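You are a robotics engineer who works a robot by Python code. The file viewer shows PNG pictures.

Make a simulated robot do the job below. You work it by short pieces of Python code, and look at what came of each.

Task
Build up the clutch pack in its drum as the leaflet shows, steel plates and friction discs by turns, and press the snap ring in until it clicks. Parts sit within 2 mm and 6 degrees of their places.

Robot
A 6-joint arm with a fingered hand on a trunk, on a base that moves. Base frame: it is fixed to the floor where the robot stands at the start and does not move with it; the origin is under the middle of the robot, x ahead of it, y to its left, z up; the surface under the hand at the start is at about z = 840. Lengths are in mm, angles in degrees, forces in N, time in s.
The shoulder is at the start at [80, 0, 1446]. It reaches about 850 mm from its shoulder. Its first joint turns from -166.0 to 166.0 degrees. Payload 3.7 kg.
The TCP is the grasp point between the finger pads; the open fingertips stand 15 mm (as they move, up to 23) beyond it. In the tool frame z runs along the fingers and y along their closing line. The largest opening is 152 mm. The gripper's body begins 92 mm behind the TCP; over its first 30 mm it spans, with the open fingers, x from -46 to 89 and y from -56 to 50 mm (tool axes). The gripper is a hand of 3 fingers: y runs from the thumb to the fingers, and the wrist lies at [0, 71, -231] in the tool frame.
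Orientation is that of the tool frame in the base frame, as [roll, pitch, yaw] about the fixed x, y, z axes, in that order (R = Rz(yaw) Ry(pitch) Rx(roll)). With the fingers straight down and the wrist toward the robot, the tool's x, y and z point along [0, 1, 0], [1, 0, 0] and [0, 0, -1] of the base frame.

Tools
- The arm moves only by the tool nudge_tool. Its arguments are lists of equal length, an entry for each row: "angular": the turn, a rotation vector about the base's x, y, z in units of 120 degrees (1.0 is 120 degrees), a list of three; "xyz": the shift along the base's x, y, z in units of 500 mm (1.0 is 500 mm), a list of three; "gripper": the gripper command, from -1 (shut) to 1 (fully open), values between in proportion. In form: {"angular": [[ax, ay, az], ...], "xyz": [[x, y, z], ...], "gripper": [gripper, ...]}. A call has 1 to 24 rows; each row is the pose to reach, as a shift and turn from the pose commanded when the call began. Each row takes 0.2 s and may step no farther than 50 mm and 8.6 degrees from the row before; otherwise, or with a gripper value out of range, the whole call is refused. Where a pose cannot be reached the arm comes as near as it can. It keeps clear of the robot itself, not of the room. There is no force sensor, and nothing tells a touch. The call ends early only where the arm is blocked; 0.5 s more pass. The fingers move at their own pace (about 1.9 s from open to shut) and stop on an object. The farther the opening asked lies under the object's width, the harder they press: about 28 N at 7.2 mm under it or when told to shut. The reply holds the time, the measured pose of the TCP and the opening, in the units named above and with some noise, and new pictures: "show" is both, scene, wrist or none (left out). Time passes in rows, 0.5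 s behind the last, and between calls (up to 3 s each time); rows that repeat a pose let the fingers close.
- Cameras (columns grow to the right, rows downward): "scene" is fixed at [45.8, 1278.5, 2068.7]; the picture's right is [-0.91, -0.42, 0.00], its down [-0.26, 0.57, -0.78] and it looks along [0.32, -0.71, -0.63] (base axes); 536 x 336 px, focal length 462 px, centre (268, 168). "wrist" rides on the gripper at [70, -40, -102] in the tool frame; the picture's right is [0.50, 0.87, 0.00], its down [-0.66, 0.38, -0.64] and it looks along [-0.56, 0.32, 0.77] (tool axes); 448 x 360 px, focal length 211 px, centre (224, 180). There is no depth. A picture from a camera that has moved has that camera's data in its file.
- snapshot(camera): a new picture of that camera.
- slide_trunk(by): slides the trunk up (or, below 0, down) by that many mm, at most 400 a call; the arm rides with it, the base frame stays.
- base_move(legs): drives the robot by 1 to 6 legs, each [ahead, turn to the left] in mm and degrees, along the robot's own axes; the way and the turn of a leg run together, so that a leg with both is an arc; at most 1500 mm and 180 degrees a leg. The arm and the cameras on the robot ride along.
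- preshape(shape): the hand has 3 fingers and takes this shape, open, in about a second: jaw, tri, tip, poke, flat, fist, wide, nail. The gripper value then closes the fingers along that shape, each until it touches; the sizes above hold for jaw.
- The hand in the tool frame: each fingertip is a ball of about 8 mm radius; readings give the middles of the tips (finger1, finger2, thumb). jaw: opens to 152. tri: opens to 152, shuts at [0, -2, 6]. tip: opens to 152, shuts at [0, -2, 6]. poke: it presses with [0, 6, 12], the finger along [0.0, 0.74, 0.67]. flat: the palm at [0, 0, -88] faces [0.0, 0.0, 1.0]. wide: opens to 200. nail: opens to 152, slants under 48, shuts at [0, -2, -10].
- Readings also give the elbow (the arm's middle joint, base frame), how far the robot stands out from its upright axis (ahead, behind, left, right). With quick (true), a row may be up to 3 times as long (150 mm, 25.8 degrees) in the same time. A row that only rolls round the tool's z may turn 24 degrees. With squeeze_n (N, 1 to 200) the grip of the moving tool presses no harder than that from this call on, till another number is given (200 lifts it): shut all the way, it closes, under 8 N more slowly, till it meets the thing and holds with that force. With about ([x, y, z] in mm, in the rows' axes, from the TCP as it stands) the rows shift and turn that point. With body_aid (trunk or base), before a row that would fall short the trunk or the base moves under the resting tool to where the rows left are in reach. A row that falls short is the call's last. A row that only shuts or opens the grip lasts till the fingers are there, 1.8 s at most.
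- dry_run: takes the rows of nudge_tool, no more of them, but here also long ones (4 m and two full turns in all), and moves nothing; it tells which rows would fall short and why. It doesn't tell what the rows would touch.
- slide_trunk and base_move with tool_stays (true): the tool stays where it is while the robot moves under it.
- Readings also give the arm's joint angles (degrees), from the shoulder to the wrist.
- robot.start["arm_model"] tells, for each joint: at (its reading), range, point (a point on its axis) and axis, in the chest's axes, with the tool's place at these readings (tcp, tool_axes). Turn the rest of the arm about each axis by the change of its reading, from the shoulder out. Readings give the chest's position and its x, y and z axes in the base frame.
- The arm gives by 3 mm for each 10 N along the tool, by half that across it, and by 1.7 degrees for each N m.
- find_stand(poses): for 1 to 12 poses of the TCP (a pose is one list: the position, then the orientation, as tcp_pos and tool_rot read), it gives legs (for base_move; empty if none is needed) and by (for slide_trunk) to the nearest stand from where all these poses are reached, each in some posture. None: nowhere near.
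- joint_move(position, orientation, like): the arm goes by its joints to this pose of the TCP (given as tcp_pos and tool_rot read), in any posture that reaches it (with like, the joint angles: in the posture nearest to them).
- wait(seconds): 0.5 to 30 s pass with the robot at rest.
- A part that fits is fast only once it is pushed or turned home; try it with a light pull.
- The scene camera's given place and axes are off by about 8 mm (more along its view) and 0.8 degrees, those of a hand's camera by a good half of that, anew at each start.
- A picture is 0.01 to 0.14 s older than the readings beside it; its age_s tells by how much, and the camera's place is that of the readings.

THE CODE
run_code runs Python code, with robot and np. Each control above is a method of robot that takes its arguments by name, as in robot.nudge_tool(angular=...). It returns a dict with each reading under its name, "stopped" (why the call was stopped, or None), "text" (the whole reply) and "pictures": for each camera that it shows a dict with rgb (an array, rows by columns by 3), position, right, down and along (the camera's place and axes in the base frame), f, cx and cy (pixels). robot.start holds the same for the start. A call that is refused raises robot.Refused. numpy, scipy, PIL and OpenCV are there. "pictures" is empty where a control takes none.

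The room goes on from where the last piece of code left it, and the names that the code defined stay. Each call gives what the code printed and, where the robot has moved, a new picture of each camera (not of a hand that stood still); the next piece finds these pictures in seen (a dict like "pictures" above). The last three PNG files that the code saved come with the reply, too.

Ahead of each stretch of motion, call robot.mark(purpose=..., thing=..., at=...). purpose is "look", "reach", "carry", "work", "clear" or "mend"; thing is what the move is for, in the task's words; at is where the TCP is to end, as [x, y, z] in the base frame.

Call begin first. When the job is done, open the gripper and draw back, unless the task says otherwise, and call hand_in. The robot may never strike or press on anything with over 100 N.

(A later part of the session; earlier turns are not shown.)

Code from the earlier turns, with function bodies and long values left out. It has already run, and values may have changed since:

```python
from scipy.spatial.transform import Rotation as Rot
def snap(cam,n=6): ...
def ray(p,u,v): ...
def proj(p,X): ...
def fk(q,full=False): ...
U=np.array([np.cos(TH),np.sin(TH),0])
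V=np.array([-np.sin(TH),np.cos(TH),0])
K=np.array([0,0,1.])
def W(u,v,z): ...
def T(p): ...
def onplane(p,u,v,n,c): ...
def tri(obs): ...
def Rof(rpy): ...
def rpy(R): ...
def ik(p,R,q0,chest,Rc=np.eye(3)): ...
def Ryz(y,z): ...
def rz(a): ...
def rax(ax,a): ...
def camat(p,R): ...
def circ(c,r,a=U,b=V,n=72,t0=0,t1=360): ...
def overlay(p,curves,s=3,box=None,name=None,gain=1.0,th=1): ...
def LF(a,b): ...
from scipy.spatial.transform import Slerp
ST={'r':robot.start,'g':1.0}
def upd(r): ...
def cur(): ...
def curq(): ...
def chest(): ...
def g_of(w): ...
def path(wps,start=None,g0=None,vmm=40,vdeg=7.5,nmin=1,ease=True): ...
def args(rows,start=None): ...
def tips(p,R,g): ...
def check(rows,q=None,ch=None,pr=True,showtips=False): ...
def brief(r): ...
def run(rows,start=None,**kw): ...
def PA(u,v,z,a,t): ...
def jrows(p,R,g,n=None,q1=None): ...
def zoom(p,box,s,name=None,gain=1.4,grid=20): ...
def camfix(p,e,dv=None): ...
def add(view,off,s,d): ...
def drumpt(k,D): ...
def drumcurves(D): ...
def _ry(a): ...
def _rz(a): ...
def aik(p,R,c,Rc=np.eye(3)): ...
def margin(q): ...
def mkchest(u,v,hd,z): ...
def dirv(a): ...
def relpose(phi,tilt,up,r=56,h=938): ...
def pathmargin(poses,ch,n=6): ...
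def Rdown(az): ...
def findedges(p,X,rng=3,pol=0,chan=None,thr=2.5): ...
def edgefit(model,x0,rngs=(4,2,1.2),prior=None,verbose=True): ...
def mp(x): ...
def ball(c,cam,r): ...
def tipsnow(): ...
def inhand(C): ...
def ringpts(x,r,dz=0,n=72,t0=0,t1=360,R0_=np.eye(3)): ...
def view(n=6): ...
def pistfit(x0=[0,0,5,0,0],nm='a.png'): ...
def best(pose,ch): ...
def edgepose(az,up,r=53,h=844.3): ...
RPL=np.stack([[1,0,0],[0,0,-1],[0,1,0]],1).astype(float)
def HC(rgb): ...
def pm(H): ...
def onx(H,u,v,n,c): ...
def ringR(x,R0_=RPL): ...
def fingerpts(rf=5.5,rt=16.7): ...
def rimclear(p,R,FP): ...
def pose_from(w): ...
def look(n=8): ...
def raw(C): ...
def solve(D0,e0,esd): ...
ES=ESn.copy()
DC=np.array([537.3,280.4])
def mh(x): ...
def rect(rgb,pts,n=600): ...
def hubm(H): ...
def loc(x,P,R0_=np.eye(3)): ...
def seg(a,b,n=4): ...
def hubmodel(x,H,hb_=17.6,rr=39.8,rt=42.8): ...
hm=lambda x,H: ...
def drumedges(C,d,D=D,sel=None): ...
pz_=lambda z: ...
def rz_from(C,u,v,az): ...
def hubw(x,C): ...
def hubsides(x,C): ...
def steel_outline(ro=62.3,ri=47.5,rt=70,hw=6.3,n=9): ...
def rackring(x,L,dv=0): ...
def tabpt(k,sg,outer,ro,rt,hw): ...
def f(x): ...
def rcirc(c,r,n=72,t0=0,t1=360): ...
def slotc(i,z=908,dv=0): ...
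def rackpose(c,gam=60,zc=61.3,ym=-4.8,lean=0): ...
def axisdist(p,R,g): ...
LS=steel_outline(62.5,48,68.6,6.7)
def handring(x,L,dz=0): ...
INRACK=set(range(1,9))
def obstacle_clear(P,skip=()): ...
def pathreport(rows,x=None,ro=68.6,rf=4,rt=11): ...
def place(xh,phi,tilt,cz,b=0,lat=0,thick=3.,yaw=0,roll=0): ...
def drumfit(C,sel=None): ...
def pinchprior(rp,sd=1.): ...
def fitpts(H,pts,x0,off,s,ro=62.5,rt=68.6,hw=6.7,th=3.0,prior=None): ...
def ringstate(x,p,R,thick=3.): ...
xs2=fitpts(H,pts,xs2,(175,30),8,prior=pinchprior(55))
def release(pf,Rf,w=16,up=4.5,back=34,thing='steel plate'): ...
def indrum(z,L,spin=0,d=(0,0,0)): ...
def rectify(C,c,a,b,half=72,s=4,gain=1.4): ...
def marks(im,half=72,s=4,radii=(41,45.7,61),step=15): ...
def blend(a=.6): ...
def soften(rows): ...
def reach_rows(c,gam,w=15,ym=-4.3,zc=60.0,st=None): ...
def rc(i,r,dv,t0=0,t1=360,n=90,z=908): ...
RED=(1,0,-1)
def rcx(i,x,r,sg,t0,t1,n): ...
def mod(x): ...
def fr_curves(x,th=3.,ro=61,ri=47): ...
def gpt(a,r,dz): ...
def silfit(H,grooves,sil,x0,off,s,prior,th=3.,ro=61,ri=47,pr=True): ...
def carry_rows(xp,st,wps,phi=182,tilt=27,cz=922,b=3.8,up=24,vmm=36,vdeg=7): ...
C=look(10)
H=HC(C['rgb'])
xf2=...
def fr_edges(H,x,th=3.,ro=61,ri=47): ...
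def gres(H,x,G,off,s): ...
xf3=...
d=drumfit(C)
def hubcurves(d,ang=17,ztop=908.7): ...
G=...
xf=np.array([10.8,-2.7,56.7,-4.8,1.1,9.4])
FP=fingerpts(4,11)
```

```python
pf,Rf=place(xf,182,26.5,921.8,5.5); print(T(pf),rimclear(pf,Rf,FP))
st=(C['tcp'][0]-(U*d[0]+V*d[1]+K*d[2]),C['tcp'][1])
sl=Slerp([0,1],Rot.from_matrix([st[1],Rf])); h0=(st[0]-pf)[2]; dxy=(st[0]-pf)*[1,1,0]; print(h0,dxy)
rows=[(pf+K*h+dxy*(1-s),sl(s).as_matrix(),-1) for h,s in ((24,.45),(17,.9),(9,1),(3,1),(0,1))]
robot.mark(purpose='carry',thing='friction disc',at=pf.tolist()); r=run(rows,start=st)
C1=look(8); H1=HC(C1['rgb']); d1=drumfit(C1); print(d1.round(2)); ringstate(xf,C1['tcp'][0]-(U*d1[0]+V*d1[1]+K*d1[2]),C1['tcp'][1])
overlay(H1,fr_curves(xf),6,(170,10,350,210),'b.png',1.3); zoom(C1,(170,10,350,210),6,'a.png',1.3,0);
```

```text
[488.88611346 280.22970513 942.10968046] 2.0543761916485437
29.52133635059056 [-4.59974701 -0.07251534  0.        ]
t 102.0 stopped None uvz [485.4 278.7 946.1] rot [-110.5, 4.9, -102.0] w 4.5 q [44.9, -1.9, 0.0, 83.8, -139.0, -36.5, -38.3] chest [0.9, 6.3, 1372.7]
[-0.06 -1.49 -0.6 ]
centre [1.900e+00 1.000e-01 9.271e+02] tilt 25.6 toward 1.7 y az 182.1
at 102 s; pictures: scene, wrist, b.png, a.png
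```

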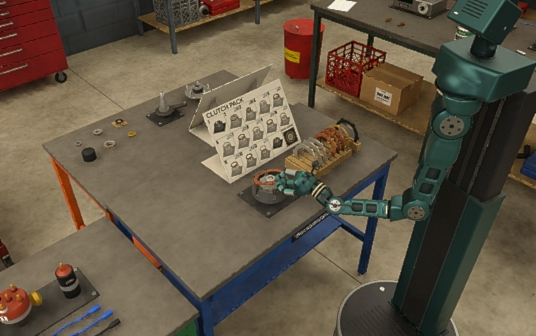

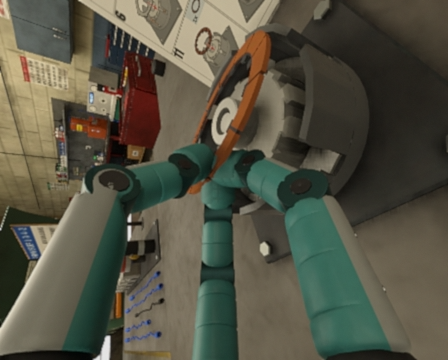

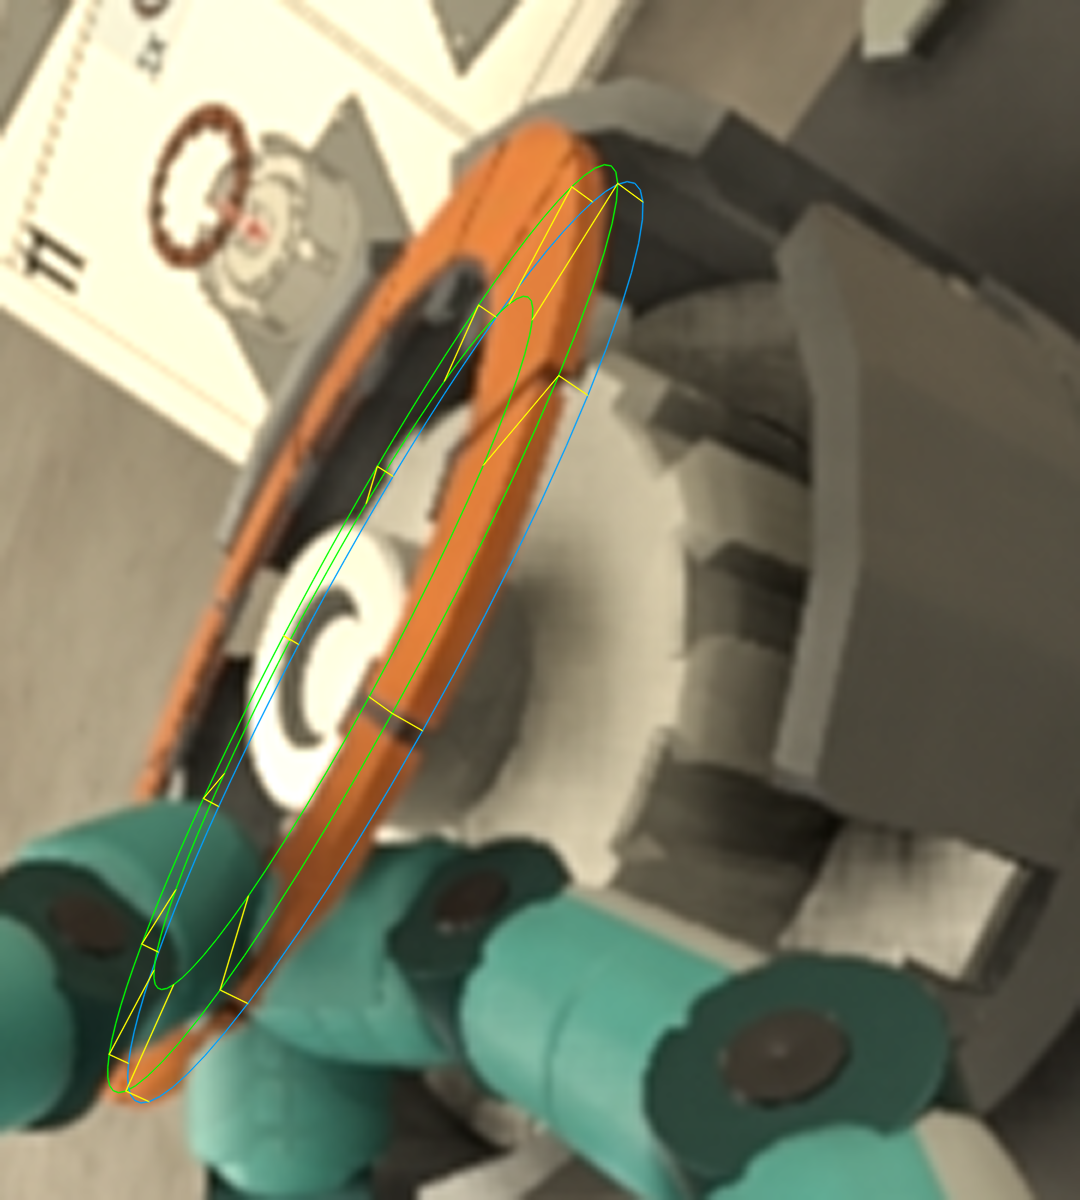

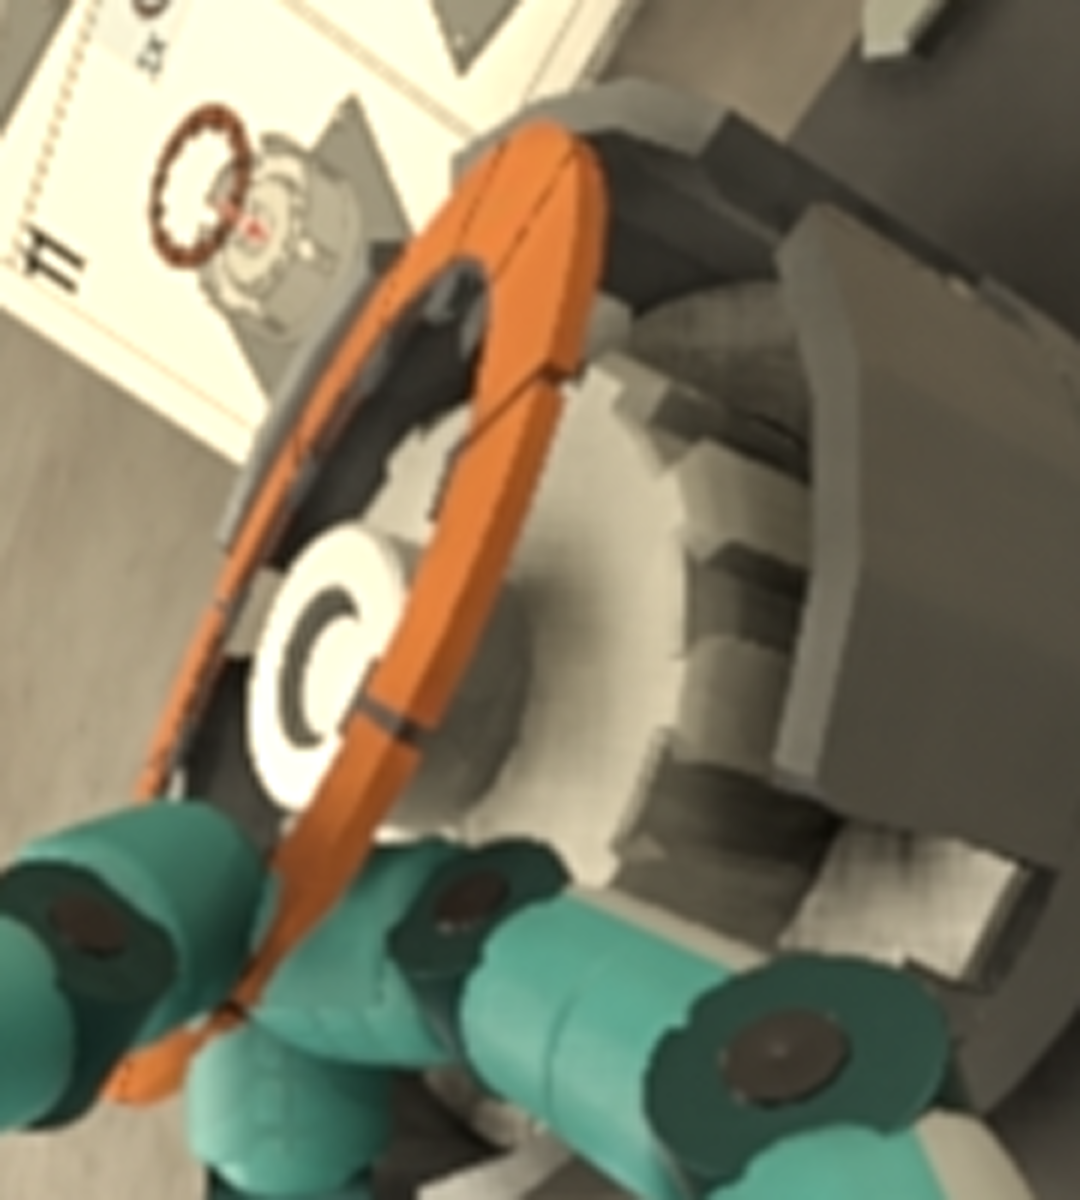

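```python
GP=[(90,1.5,231,1014),(60,1.5,403,735),(30,1.5,562,372)]
def fit2(H,x0,GP,off,s,extra=(),edges=None,ro=None,pr=None):
    def G_(x): return [(a,x[6],dz,px,py) for a,dz,px,py in GP]+[(a,x[6] if o else x[7],0,px,py) for a,o,px,py in extra]
    return edgefit(lambda x:edges(x),x0,rngs=(3,2,1.2),prior=lambda x:np.r_[gres(H,x,G_(x),off,s)/.35,pinchprior(55.5,1.5)(x),(x[6]-(ro or 61.5))/(.01 if ro else 1.),(x[7]-47)/1.5]),G_
def e1(x):
    P=lambda r,dz,a,b,n: ringpts(x[:6],r,dz,n,a,b,R0_=RPL)
    return [(H1,P(x[6],0,-120,-5,40),0,RED),(H1,P(x[6],3,3,55,30),0,RED),(H1,P(x[6],3,63,70,5),0,RED),(H1,P(x[7],0,-60,65,40),0,RED)]
x0=silfit(H1,[(a,62,dz,px,py) for a,dz,px,py in GP]+[(0,62,0,578,148)],[(62,0,-60,30,540,122),(62,0,-90,0,440,220),(62,0,-120,-30,290,425),(62,0,-130,-60,190,660),(62,3,0,60,607,210)],[10,-10,60,4,0,9],(170,10),6,pinchprior(55.5,1.5),ro=62)
for ro in (61,62,63,None):
    x_,G_=fit2(H1,np.r_[x0,62,47],GP,(170,10),6,[(0,1,578,148),(30,0,452,462),(0,0,484,280)],e1,ro)
    print(gres(H1,x_,G_(x_),(170,10),6).round(1))
    p1=C1['tcp'][0]-(U*d1[0]+V*d1[1]+K*d1[2]); ringstate(x_[:6],p1,C1['tcp'][1])
    X=T(p1+ringpts(x_[:6],x_[6],3,R0_=RPL)@C1['tcp'][1].T); rr=np.hypot(X[:,0]-DC[0],X[:,1]-DC[1]); i=rr.argmax(); print('max r',rr[i].round(1),X[i].round(1))
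overlay(H1,fr_curves(x_[:6],ro=x_[6],ri=x_[7]),6,(170,10,350,210),'b.png',1.3);
```

```text
[10.24 -9.22 56.12  1.57  0.38  9.55] sd [0.18 0.23 0.63 0.2  0.22 0.4 ] 
 [-0.  -0.   0.5 -0.2 -0.8  0.5  0.1 -0.1 -0.1  0.6 -2.1  0.1  0.1 -0.7
  0.7]
fit [ 8.33 -8.62 60.01  2.32  0.38  8.99 63.54 49.23] sd [0.81 0.35 1.83 0.08 0.09 0.46 0.82 0.66] n [41, 30, 5, 41] mad 0.19
[ 1.2  0.1  1.7 -0.3 -0.4  0.5 -0.5  0.2  1.4 -1.7  0.9  1.4]
centre [  6.8   3.1 931.6] tilt 18.7 toward -2.5 y az 182.4
max r 68.8 [580.6 333.8 918.4]
fit [ 9.84 -9.24 56.75  2.34  0.38  9.29 62.   48.03] sd [0.06 0.16 0.69 0.08 0.09 0.36 0.01 0.11] n [41, 30, 5, 41] mad 0.19
[ 1.2 -0.1  1.5 -0.  -0.6  0.9 -0.5  0.4  1.2 -1.5  0.9  1.5]
centre [  4.3   1.  933.2] tilt 18.7 toward -2.5 y az 182.1
max r 64.1 [568.9 336.2 923.2]
fit [ 8.85 -8.8  59.01  2.34  0.38  9.17 63.   48.8 ] sd [0.07 0.15 0.62 0.07 0.09 0.35 0.01 0.11] n [41, 30, 5, 41] mad 0.19
[ 1.2  0.   1.6 -0.1 -0.5  0.8 -0.5  0.3  1.3 -1.6  0.9  1.5]
centre [  6.    2.4 932.1] tilt 18.7 toward -2.5 y az 182.2
max r 67.2 [575.5 335.7 920.4]
fit [ 8.29 -8.61 60.09  2.32  0.38  8.98 63.58 49.27] sd [0.83 0.36 1.9  0.08 0.09 0.47 0.85 0.68] n [41, 30, 5, 41] mad 0.19
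[ 1.2  0.2  1.7 -0.3 -0.4  0.5 -0.5  0.2  1.4 -1.7  0.9  1.4]
centre [  6.8   3.2 931.6] tilt 18.7 toward -2.5 y az 182.4
max r 68.9 [580.7 333.9 918.4]
at 102 s; pictures: b.png
```

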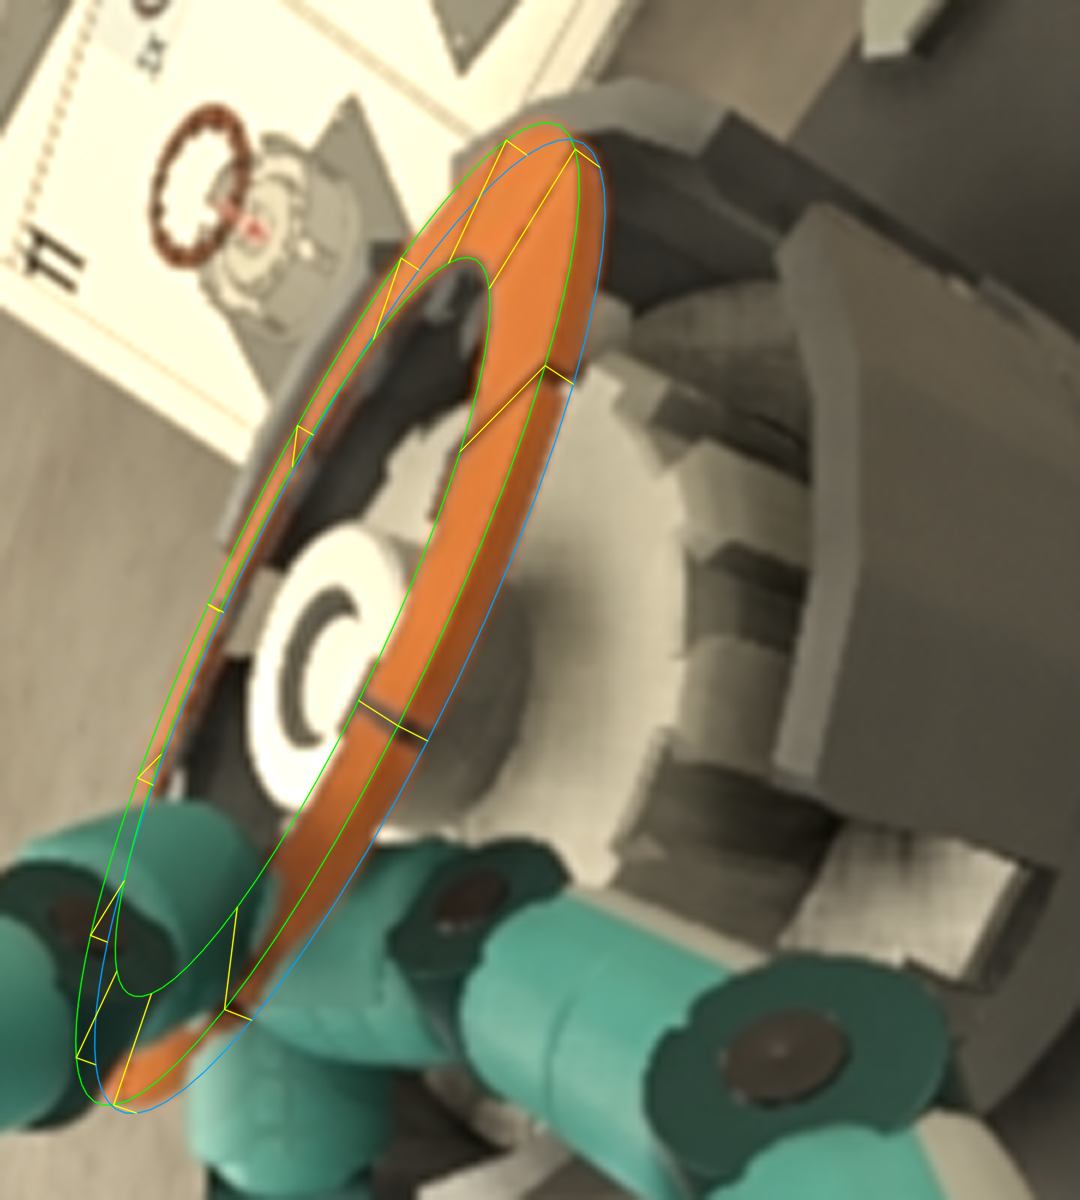

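```python
xg=np.array([9.84,-9.24,57.0,2.3,0.38,9.29])
poses=[place(xg,182,t_,cz_,b_) for t_,cz_,b_ in ((19.5,931,2.8),(23,926,3.7),(25.5,922.5,4.5),(26,921.5,4.7))]
for p_,R_ in poses: print(T(p_).round(1),round(rimclear(p_,R_,FP),1))
pf,Rf=poses[-1]
robot.mark(purpose='mend',thing='friction disc',at=pf.tolist()); r=run([(p_,R_,-1) for p_,R_ in poses],start=ST['cmd'])
C1=look(8); H1=HC(C1['rgb']); d1=drumfit(C1); print(d1.round(2)); ringstate(xg,C1['tcp'][0]-(U*d1[0]+V*d1[1]+K*d1[2]),C1['tcp'][1])
overlay(H1,fr_curves(xg,ro=62,ri=48),6,(170,10,350,210),'b.png',1.3); zoom(C1,(170,10,350,210),6,'a.png',1.3,0);
```

```text
[483.5 279.1 945.3] 5.5
[485.4 279.1 943.8] 4.6
[487.  279.2 942.7] 4.0
[487.4 279.2 942.2] 3.6
t 103.0 stopped None uvz [488.7 278.9 943. ] rot [-117.6, 4.5, -102.2] w 4.5 q [45.6, -2.3, 0.0, 90.4, -122.7, -26.9, -54.9] chest [3.6, 5.8, 1372.7]
[ 1.03 -0.84 -0.97]
centre [5.600e+00 6.000e-01 9.231e+02] tilt 25.6 toward 2.1 y az 181.9
at 103 s; pictures: scene, wrist, b.png, a.png
```

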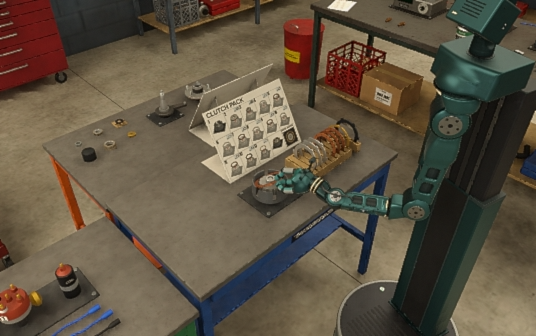

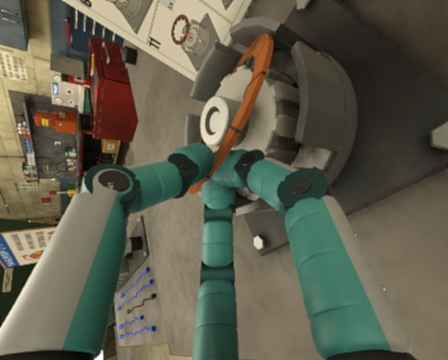

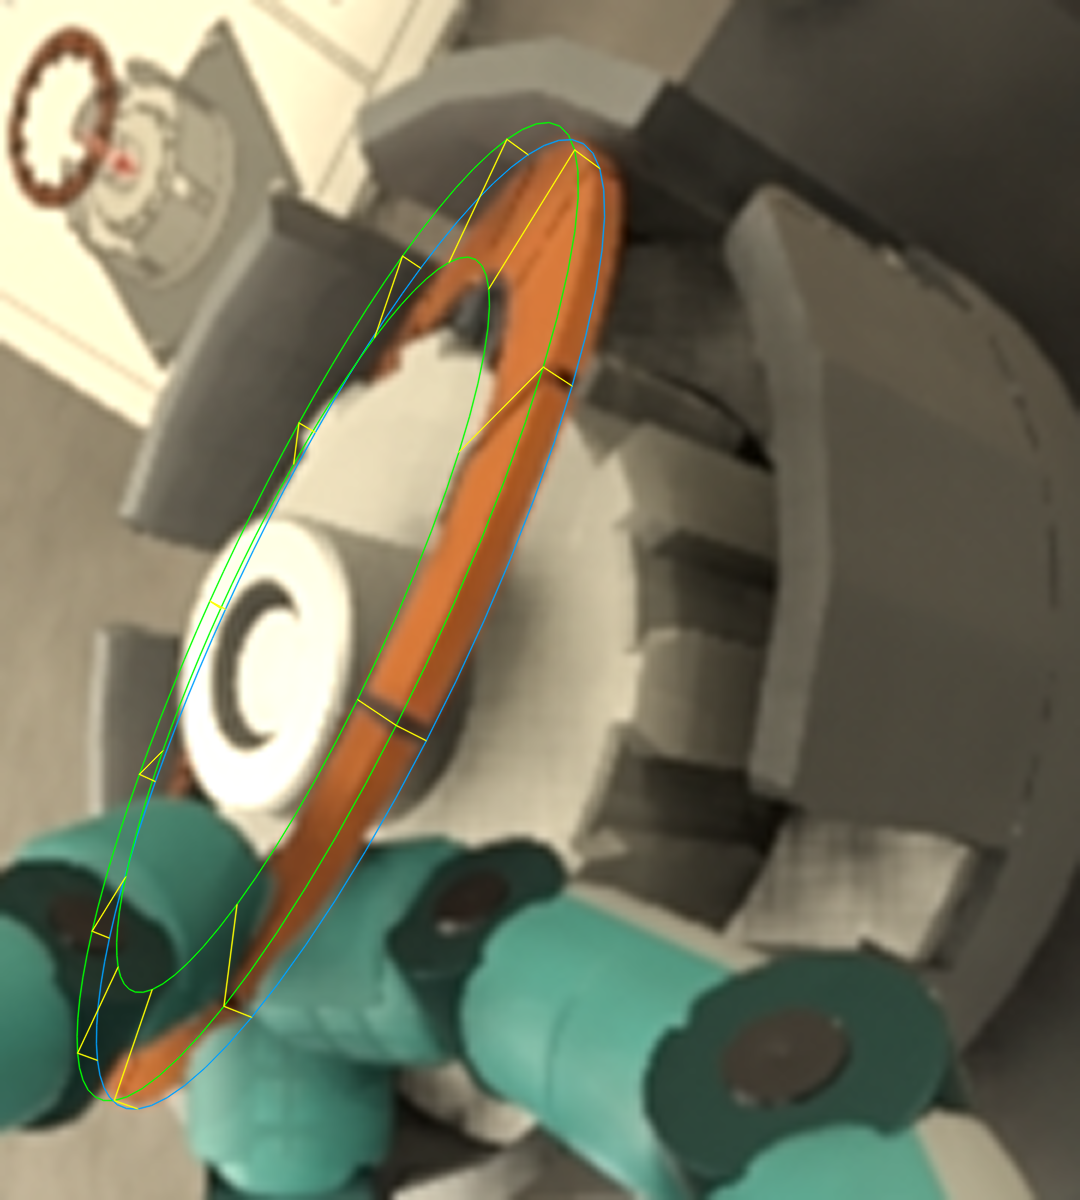

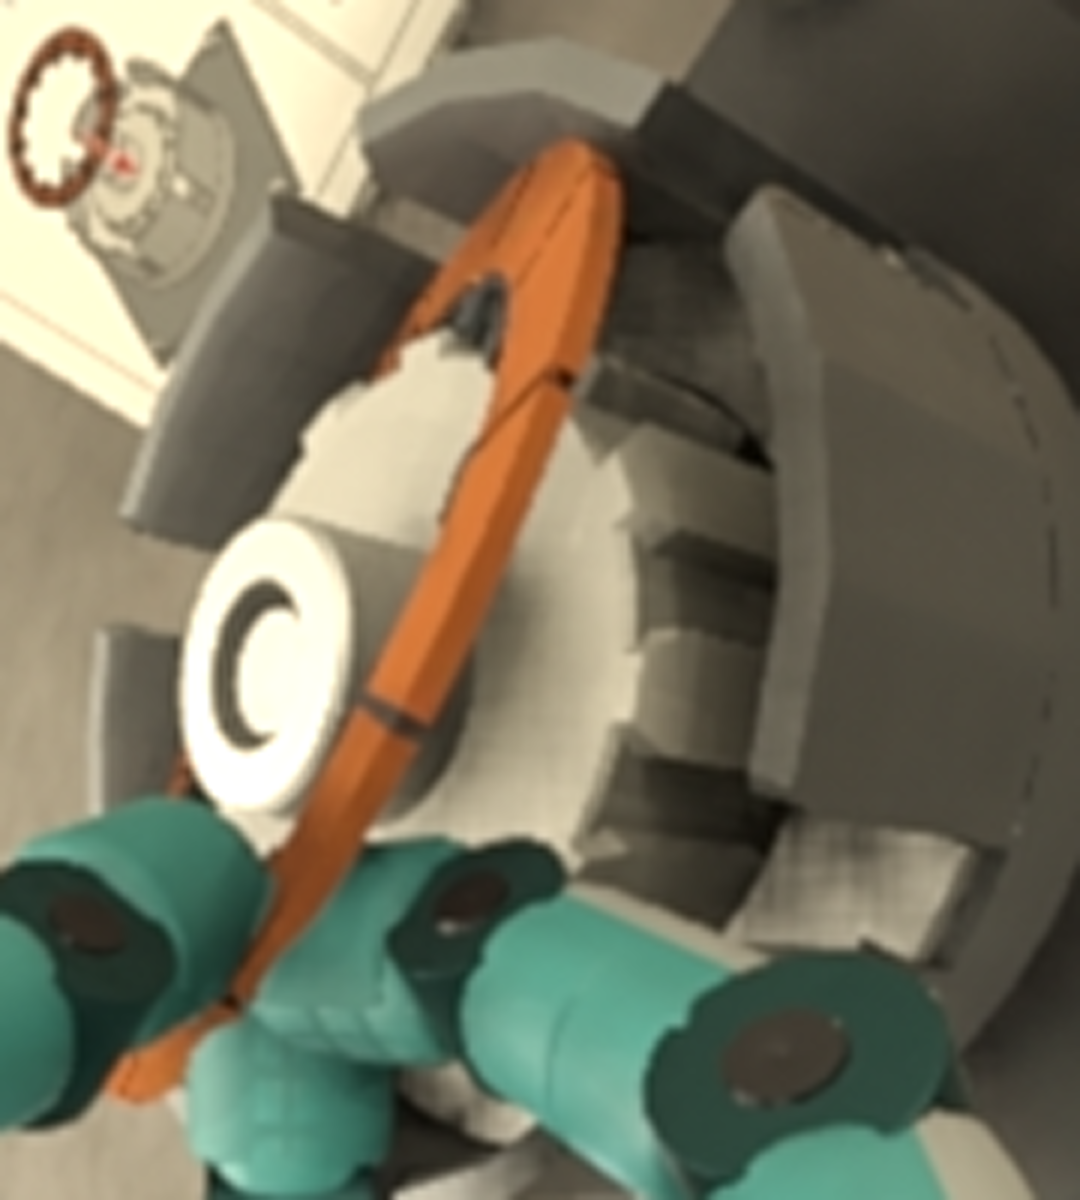

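```python
r=release(pf,Rf,thing='friction disc')
C2=look(10); d2=drumfit(C2); print(d2.round(2)); zoom(C2,(180,20,380,230),6,'a.png',1.3,0)
S=camfix(snap('scene',8),ES); zoom(S,(235,155,315,215),12,'b.png',1.3,0);
```

```text
t 104.5 stopped None uvz [465.6 273.5 969. ] rot [-117.7, 4.4, -102.0] w 16.5 q [44.0, -6.8, 0.0, 101.0, -109.9, -25.5, -69.1] chest [3.9, 5.9, 1372.7]
[ 0.76 -0.44 -1.04]
at 104 s; pictures: scene, wrist, a.png, b.png
```

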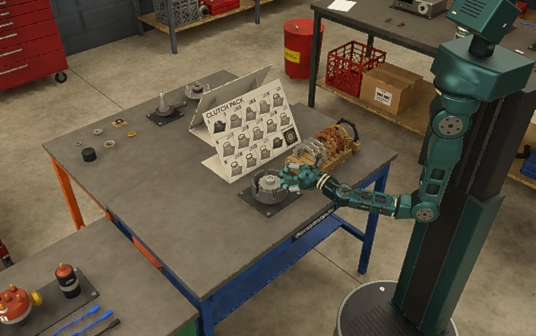

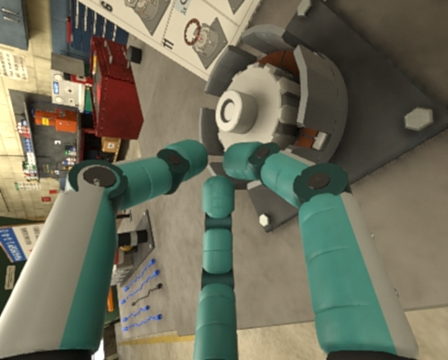

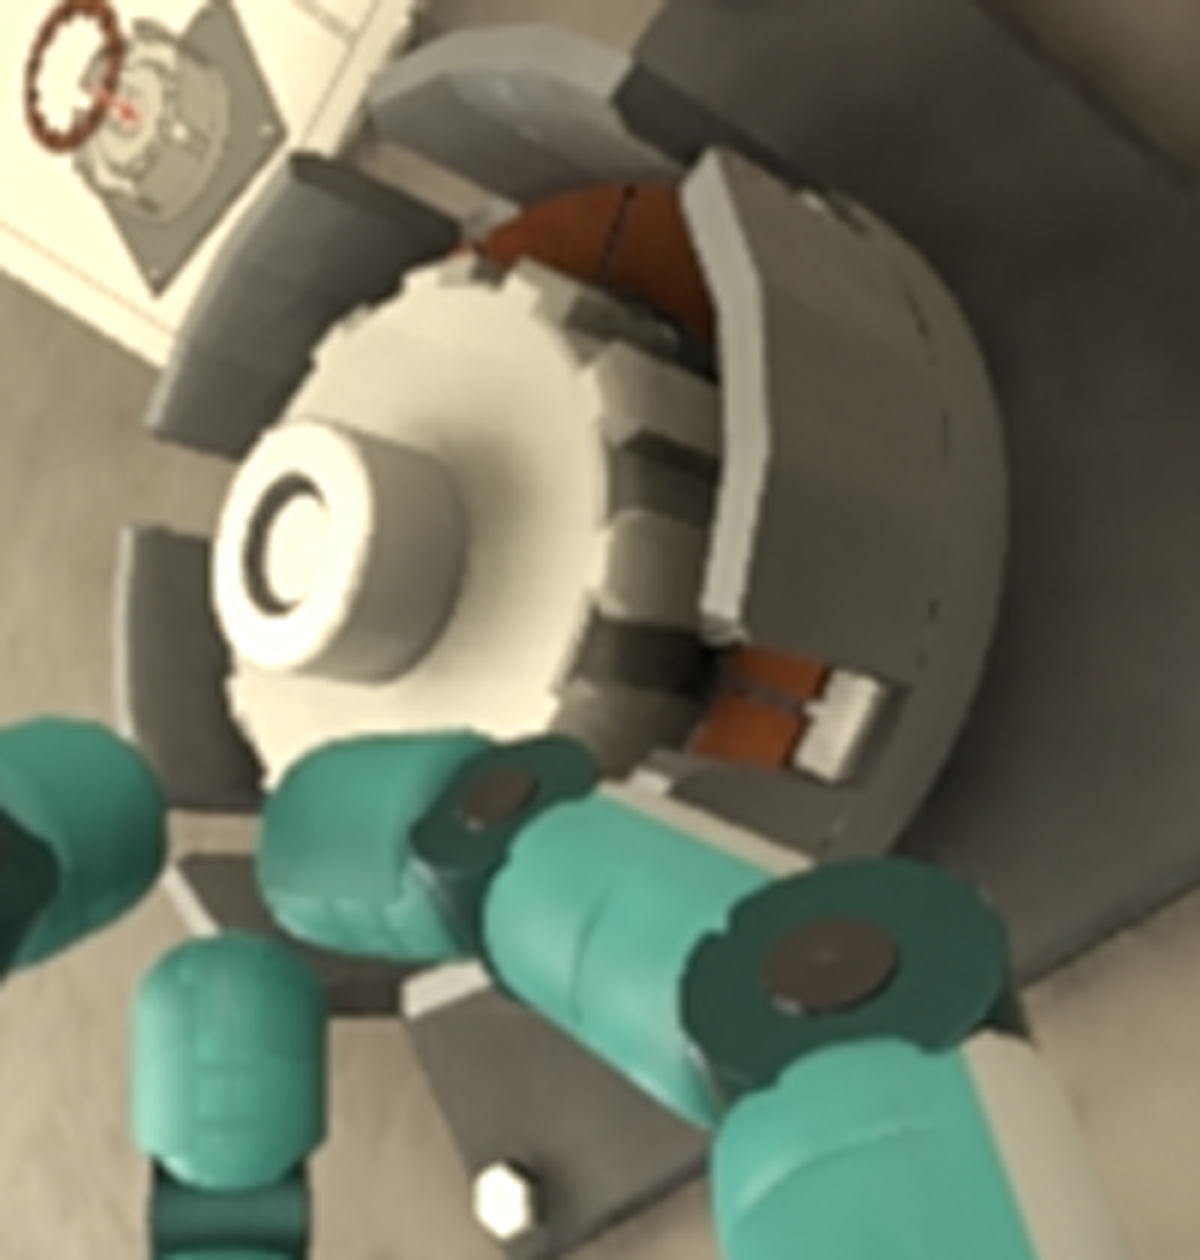

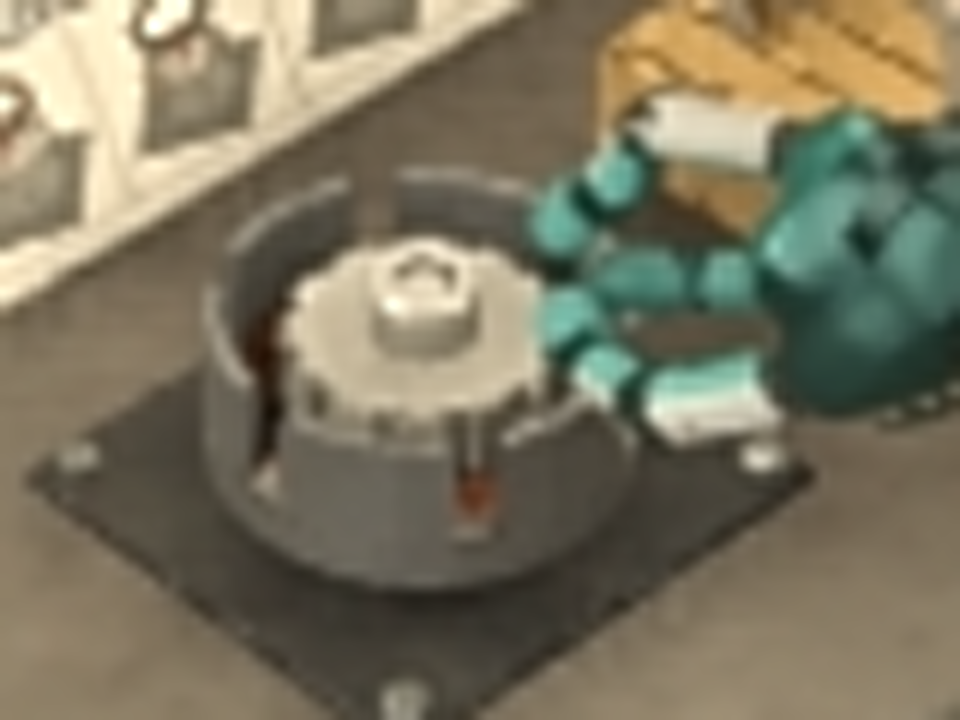

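```python
def fr_in(z,d,spin=0,ro=62,ri=48):
    c=W(DC[0]+d[0],DC[1]+d[1],z+d[2]); cv=[circ(c,ro,U,V,90),circ(c,ri,U,V,90)]
    for k in range(12): cv.append((seg(c+dirv(2+spin+30*k)*ri,c+dirv(2+spin+30*k)*ro,2),(0,255,255)))
    return cv
overlay(C2,fr_in(882,d2)+[(l,(255,0,255)) for l in indrum(879,LS,30,d2)],8,(240,35,360,165),'a.png',1.5)
st=blend(); pg,Rg,rows=reach_rows(slotc(1),60,zc=61.0,st=st); pathreport(rows)
```

```text
[463. 263. 972.] [  44.   -8.  102. -107.  -28.  -69.] 0.0  fingers {'rings': 156, 'box': 137, 'drum': 37}
[461. 247. 974.] [  45.   -9.  104. -103.  -33.  -67.] 0.0  fingers {'rings': 146, 'box': 129, 'drum': 41}
[458. 230. 976.] [ 45.  -9. 105. -99. -38. -65.] 0.0  fingers {'rings': 138, 'box': 121, 'drum': 47}
[457. 213. 977.] [ 46. -10. 107. -95. -42. -63.] 0.0  fingers {'rings': 127, 'box': 111, 'drum': 53}
[456. 196. 978.] [ 47. -10. 108. -91. -46. -62.] 0.0  fingers {'rings': 114, 'box': 102, 'drum': 61}
[455. 179. 978.] [ 48. -11. 110. -87. -49. -60.] 0.0  fingers {'rings': 97, 'box': 93, 'drum': 69}
[455. 162. 978.] [ 50. -11. 111. -82. -53. -59.] 0.0  fingers {'rings': 82, 'box': 86, 'drum': 79}
[455. 145. 977.] [ 52. -11. 113. -78. -56. -58.] 0.0  fingers {'rings': 68, 'box': 80, 'drum': 90}
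[454. 128. 975.] [ 55. -11. 114. -73. -58. -56.] 0.0  fingers {'rings': 56, 'box': 75, 'drum': 101}
[455. 111. 972.] [ 58. -10. 115. -68. -61. -55.] 0.0  fingers {'rings': 44, 'box': 71, 'drum': 113}
[457.  94. 967.] [ 61. -10. 115. -63. -63. -54.] 0.0  fingers {'rings': 33, 'box': 66, 'drum': 124}
[463.  76. 960.] [ 65.  -8. 115. -57. -65. -53.] 0.0  fingers {'rings': 22, 'box': 58, 'drum': 135}
[477.  73. 952.] [ 66.  -6. 111. -56. -65. -52.] 0.0  fingers {'rings': 8, 'box': 45, 'drum': 130}
[481.  72. 949.] [ 67.  -5. 110. -55. -65. -51.] 0.0  fingers {'rings': 3, 'box': 42, 'drum': 129}
at 104 s; pictures: a.png
```

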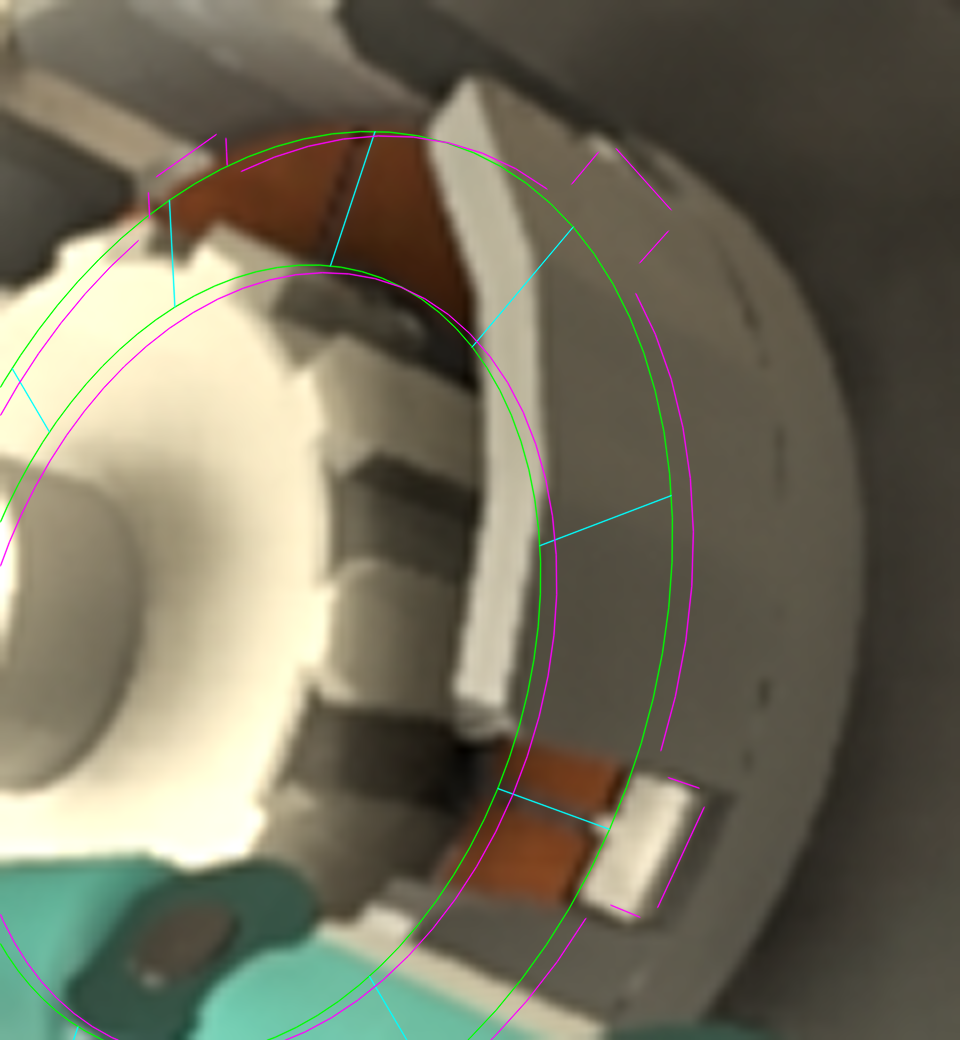

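```python
robot.mark(purpose='reach',thing='steel plate',at=pg.tolist()); r=run(rows,start=st)
C=look(8); print(T(C['tcp'][0]),T(rows[-1][0]))
c_=T(slotc(1)); xr=[c_[0],c_[1]-1.5,908,0,0,0]
cv=[]
for i in (1,2,3):
    for dv in (-1.5,1.5):
        cv+=rackring(list(T(slotc(i,dv=dv)))+[0,0,0],LS)
cv+=[(rc(i,62,dv),(0,255,255)) for i in (5,6) for dv in (-1.5,1.5)]
overlay(C,cv,4,(0,0,330,230),'a.png',1.3); zoom(C,(0,0,330,230),4,'b.png',1.3,0);
```

```text
t 107.8 stopped None uvz [483.8  69.4 949.5] rot [179.7, 59.8, 158.9] w 17.0 q [66.8, -4.7, 0.0, 110.1, -55.2, -64.9, -51.4] chest [3.6, 6.0, 1372.7]
[482.87772765  70.18253045 949.62055951] [481.36550257  71.60300962 949.5       ]
at 108 s; pictures: scene, wrist, a.png, b.png
```

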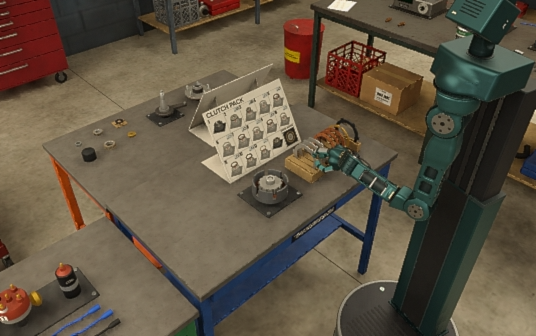

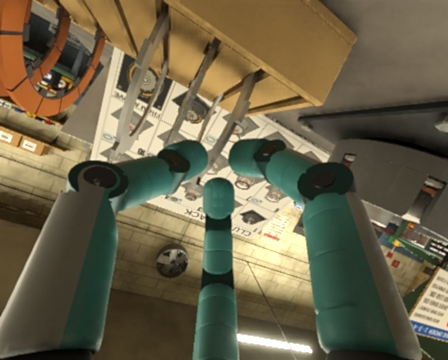

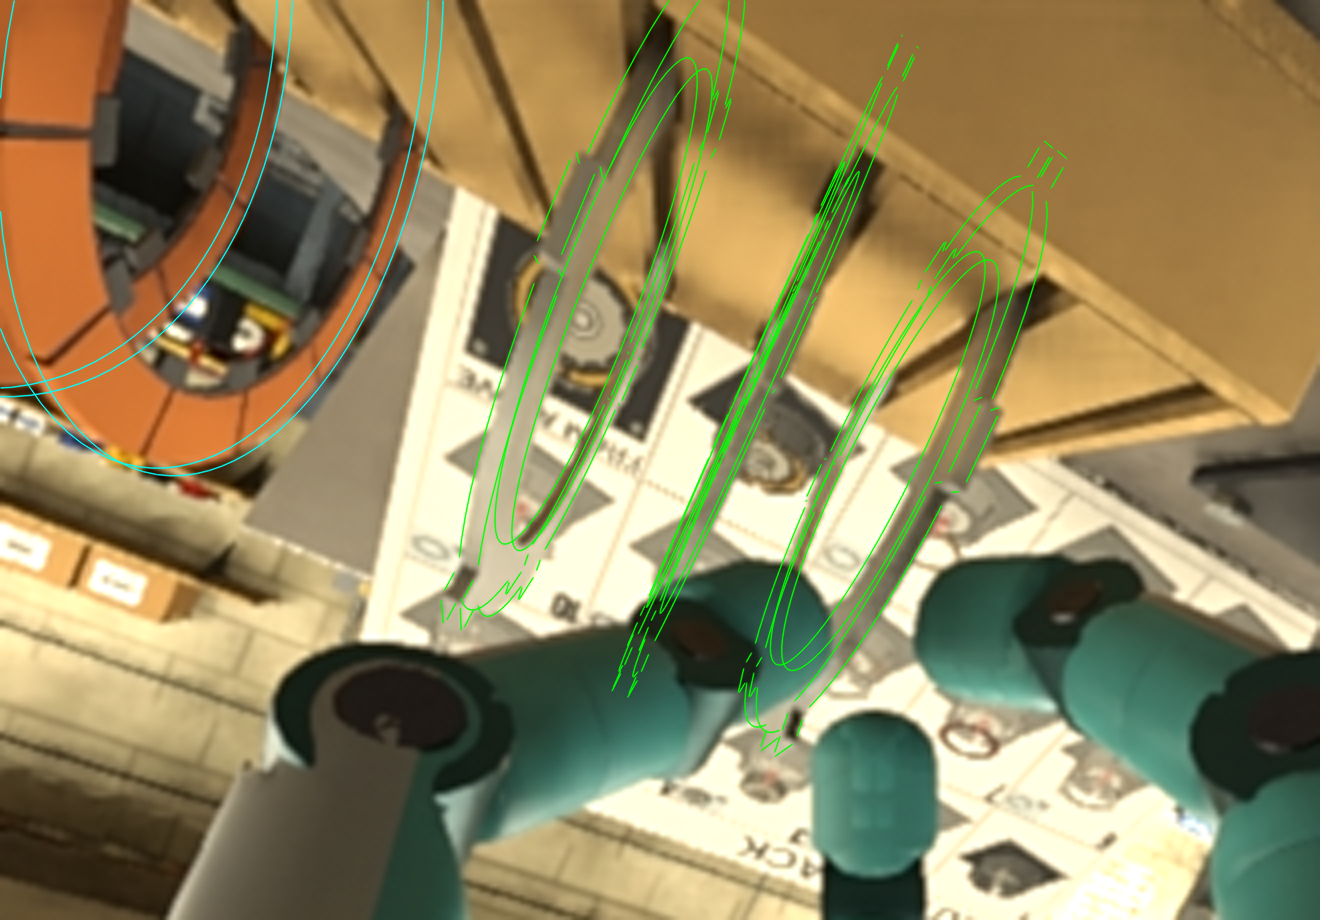

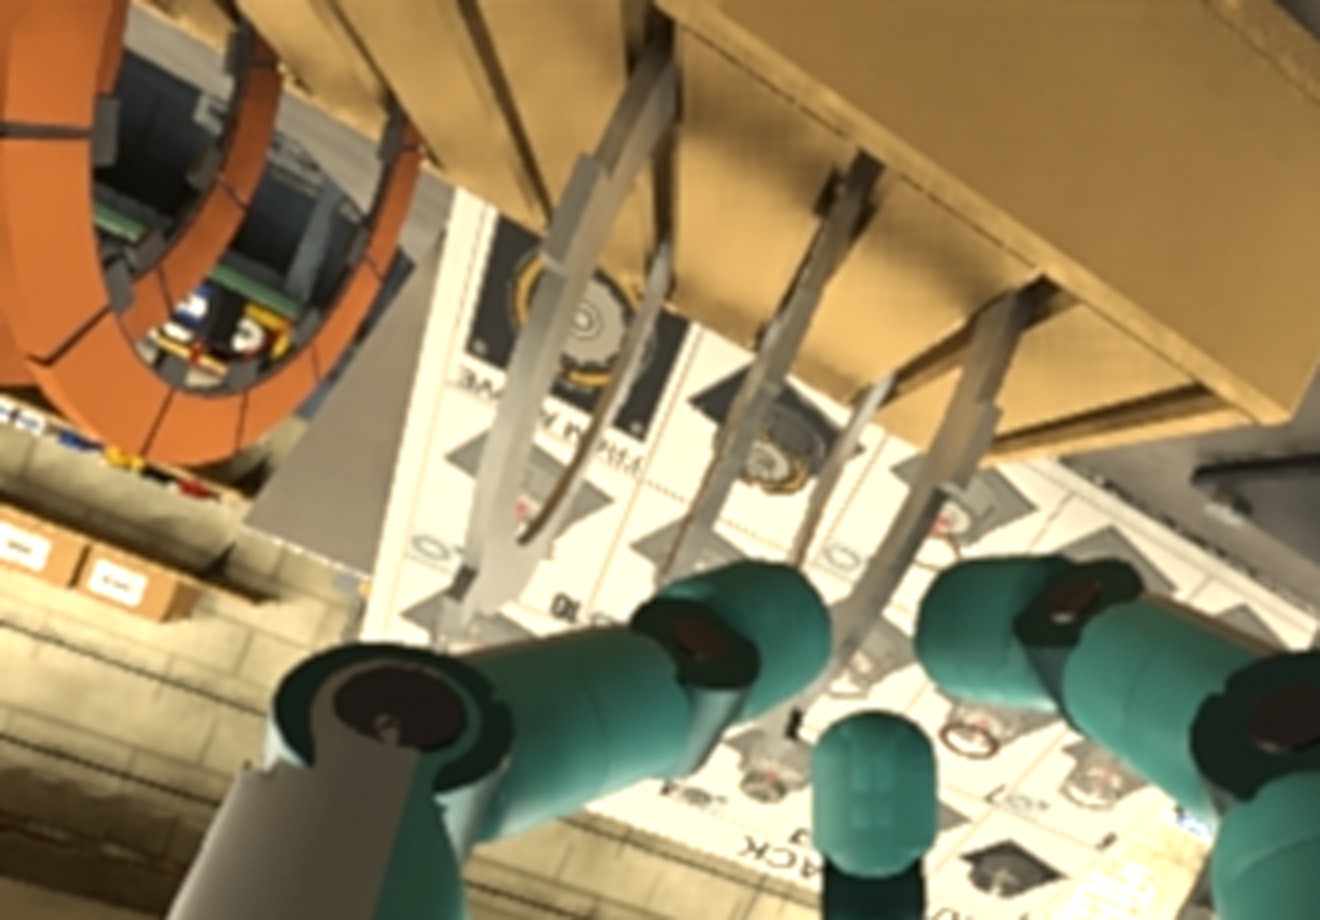

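```python
INRACK.discard(1)
def liftcarry(pg,Rg,xp,wps,lift=(5,17,33,50),phi=181.6,tilt=27,cz=922,b=3.8,up=28,vmm=36,vdeg=7):
    pf,Rf=place(xp,phi,tilt,cz,b); st=(pg+K*lift[-1],Rg); sl=Slerp([0,1],Rot.from_matrix([Rg,Rf]))
    wp=[(W(*p),sl(s).as_matrix(),-1) for p,s in wps]+[(pf+K*up,Rf,-1)]
    return pf,Rf,[(pg+K*h,Rg,-1) for h in lift]+soften(path(wp,start=st,g0=-1,vmm=vmm,vdeg=vdeg))
pf,Rf,rows2=liftcarry(pg,Rg,xs2,[((499,100,1007),.06),((496,160,1012),.3),((485,245,997),.8)])
pathreport(rows2,[6.7,1,58,-8,0,6]); print([round(obstacle_clear(p+ringpts(xs2,68.6,1.5,R0_=RPL)@R.T)['drum']) for p,R,g in rows2])
```

```text
[500.  72. 944.] [ 67.  -2. 106. -56. -63. -50.] 0.0  ring {'rings': 26, 'box': 0, 'drum': 128} fingers {'rings': 0, 'box': 34, 'drum': 122}
[500.  72. 956.] [ 67.  -2. 108. -55. -65. -53.] 0.0  ring {'rings': 27, 'box': 0, 'drum': 128} fingers {'rings': 2, 'box': 46, 'drum': 123}
[500.  72. 972.] [ 67.  -1. 111. -53. -67. -56.] 0.0  ring {'rings': 28, 'box': 0, 'drum': 128} fingers {'rings': 10, 'box': 62, 'drum': 127}
[500.  72. 988.] [ 67.  -0. 114. -52. -69. -59.] 0.0  ring {'rings': 29, 'box': 1, 'drum': 128} fingers {'rings': 20, 'box': 79, 'drum': 133}
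[ 499.   92. 1003.] [ 63.  -0. 115. -56. -71. -60.] 0.0  ring {'rings': 45, 'box': 16, 'drum': 113} fingers {'rings': 42, 'box': 93, 'drum': 124}
[ 498.  116. 1009.] [ 58.  -0. 114. -63. -70. -59.] 0.0  ring {'rings': 62, 'box': 24, 'drum': 96} fingers {'rings': 63, 'box': 98, 'drum': 110}
[ 498.  136. 1011.] [ 54.  -0. 112. -70. -68. -58.] 0.0  ring {'rings': 74, 'box': 30, 'drum': 83} fingers {'rings': 80, 'box': 102, 'drum': 99}
[ 497.  153. 1012.] [ 51.  -1. 109. -76. -66. -57.] 0.0  ring {'rings': 83, 'box': 37, 'drum': 72} fingers {'rings': 96, 'box': 106, 'drum': 90}
[ 495.  169. 1012.] [ 48.  -1. 107. -83. -64. -56.] 0.0  ring {'rings': 90, 'box': 45, 'drum': 63} fingers {'rings': 112, 'box': 111, 'drum': 82}
[ 493.  183. 1011.] [ 46.  -2. 104. -89. -61. -55.] 0.0  ring {'rings': 97, 'box': 53, 'drum': 55} fingers {'rings': 127, 'box': 115, 'drum': 76}
[ 491.  196. 1009.] [ 44.  -2. 102. -95. -59. -54.] 0.0  ring {'rings': 104, 'box': 61, 'drum': 48} fingers {'rings': 141, 'box': 118, 'drum': 71}
[ 489.  209. 1007.] [  43.   -2.   99. -102.  -57.  -53.] 0.0  ring {'rings': 110, 'box': 69, 'drum': 42} fingers {'rings': 152, 'box': 122, 'drum': 66}
[ 487.  221. 1004.] [  42.   -3.   97. -109.  -54.  -52.] 0.0  ring {'rings': 118, 'box': 77, 'drum': 37} fingers {'rings': 159, 'box': 125, 'drum': 61}
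[ 486.  233. 1001.] [  42.   -3.   94. -115.  -52.  -50.] 0.0  ring {'rings': 127, 'box': 87, 'drum': 33} fingers {'rings': 166, 'box': 129, 'drum': 57}
[485. 246. 997.] [  42.   -3.   92. -123.  -49.  -49.] 0.0  ring {'rings': 137, 'box': 98, 'drum': 30} fingers {'rings': 173, 'box': 134, 'drum': 52}
[485. 260. 989.] [  42.   -2.   88. -131.  -48.  -46.] 0.0  ring {'rings': 150, 'box': 108, 'drum': 26} fingers {'rings': 181, 'box': 137, 'drum': 45}
[486. 274. 977.] [  42.   -1.   83. -139.  -47.  -42.] 0.0  ring {'rings': 164, 'box': 118, 'drum': 19} fingers {'rings': 188, 'box': 139, 'drum': 35}
[487. 279. 972.] [  42.   -1.   81. -143.  -47.  -41.] 0.0  ring {'rings': 169, 'box': 122, 'drum': 15} fingers {'rings': 191, 'box': 140, 'drum': 31}
[487. 280. 970.] [  42.   -0.   80. -144.  -47.  -41.] 0.0  ring {'rings': 171, 'box': 123, 'drum': 14} fingers {'rings': 192, 'box': 141, 'drum': 30}
[116, 116, 116, 116, 100, 82, 69, 59, 49, 41, 34, 28, 23, 19, 17, 13, 6, 2, 1]
at 108 s; pictures: none, as the robot has not moved
```

```python
st=blend(.7); zv=Rg[:,2]; g=g_of(15)
robot.mark(purpose='reach',thing='steel plate',at=pg.tolist())
r=run([(pg-zv*d,Rg,g) for d in (13,5,0)]+[(pg,Rg,-1)]*2,start=st)
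if 2.5<r['gripper_width']<6.5:
    pf,Rf,rows2=liftcarry(pg,Rg,xs2,[((499,98,1011),.06),((496,160,1015),.3),((485,245,1000),.8)],lift=(5,17,35,56),up=31)
    robot.mark(purpose='carry',thing='steel plate',at=pf.tolist()); r=run(rows2,start=ST['cmd'])
C=look(10); H=HC(C['rgb']); d=drumfit(C); print(d.round(2))
LS2=steel_outline(62.5,48,68.6,6.7)
def st_curves(x,th=3.): return handring(x,LS2)+[(l,(0,160,255)) for l in handring(x,LS2,th)]
overlay(H,st_curves(xs2),6,(170,10,330,220),'b.png',1.3); zoom(C,(170,10,330,220),6,'a.png',1.3,0);
```

```text
t 110.0 stopped None uvz [500.2  73.1 938.7] rot [-180.0, 59.8, 159.1] w 4.0 q [67.0, -2.0, 0.0, 104.7, -56.1, -63.2, -49.1] chest [4.0, 5.9, 1372.7]
t 114.1 stopped None uvz [486.5 280.1 973.6] rot [-102.3, 0.3, -105.5] w 3.9 q [41.6, -0.5, 0.0, 80.8, -143.3, -47.0, -41.3] chest [4.0, 5.8, 1372.7]
[ 0.21 -0.49 -0.19]
at 114 s; pictures: scene, wrist, b.png, a.png
```

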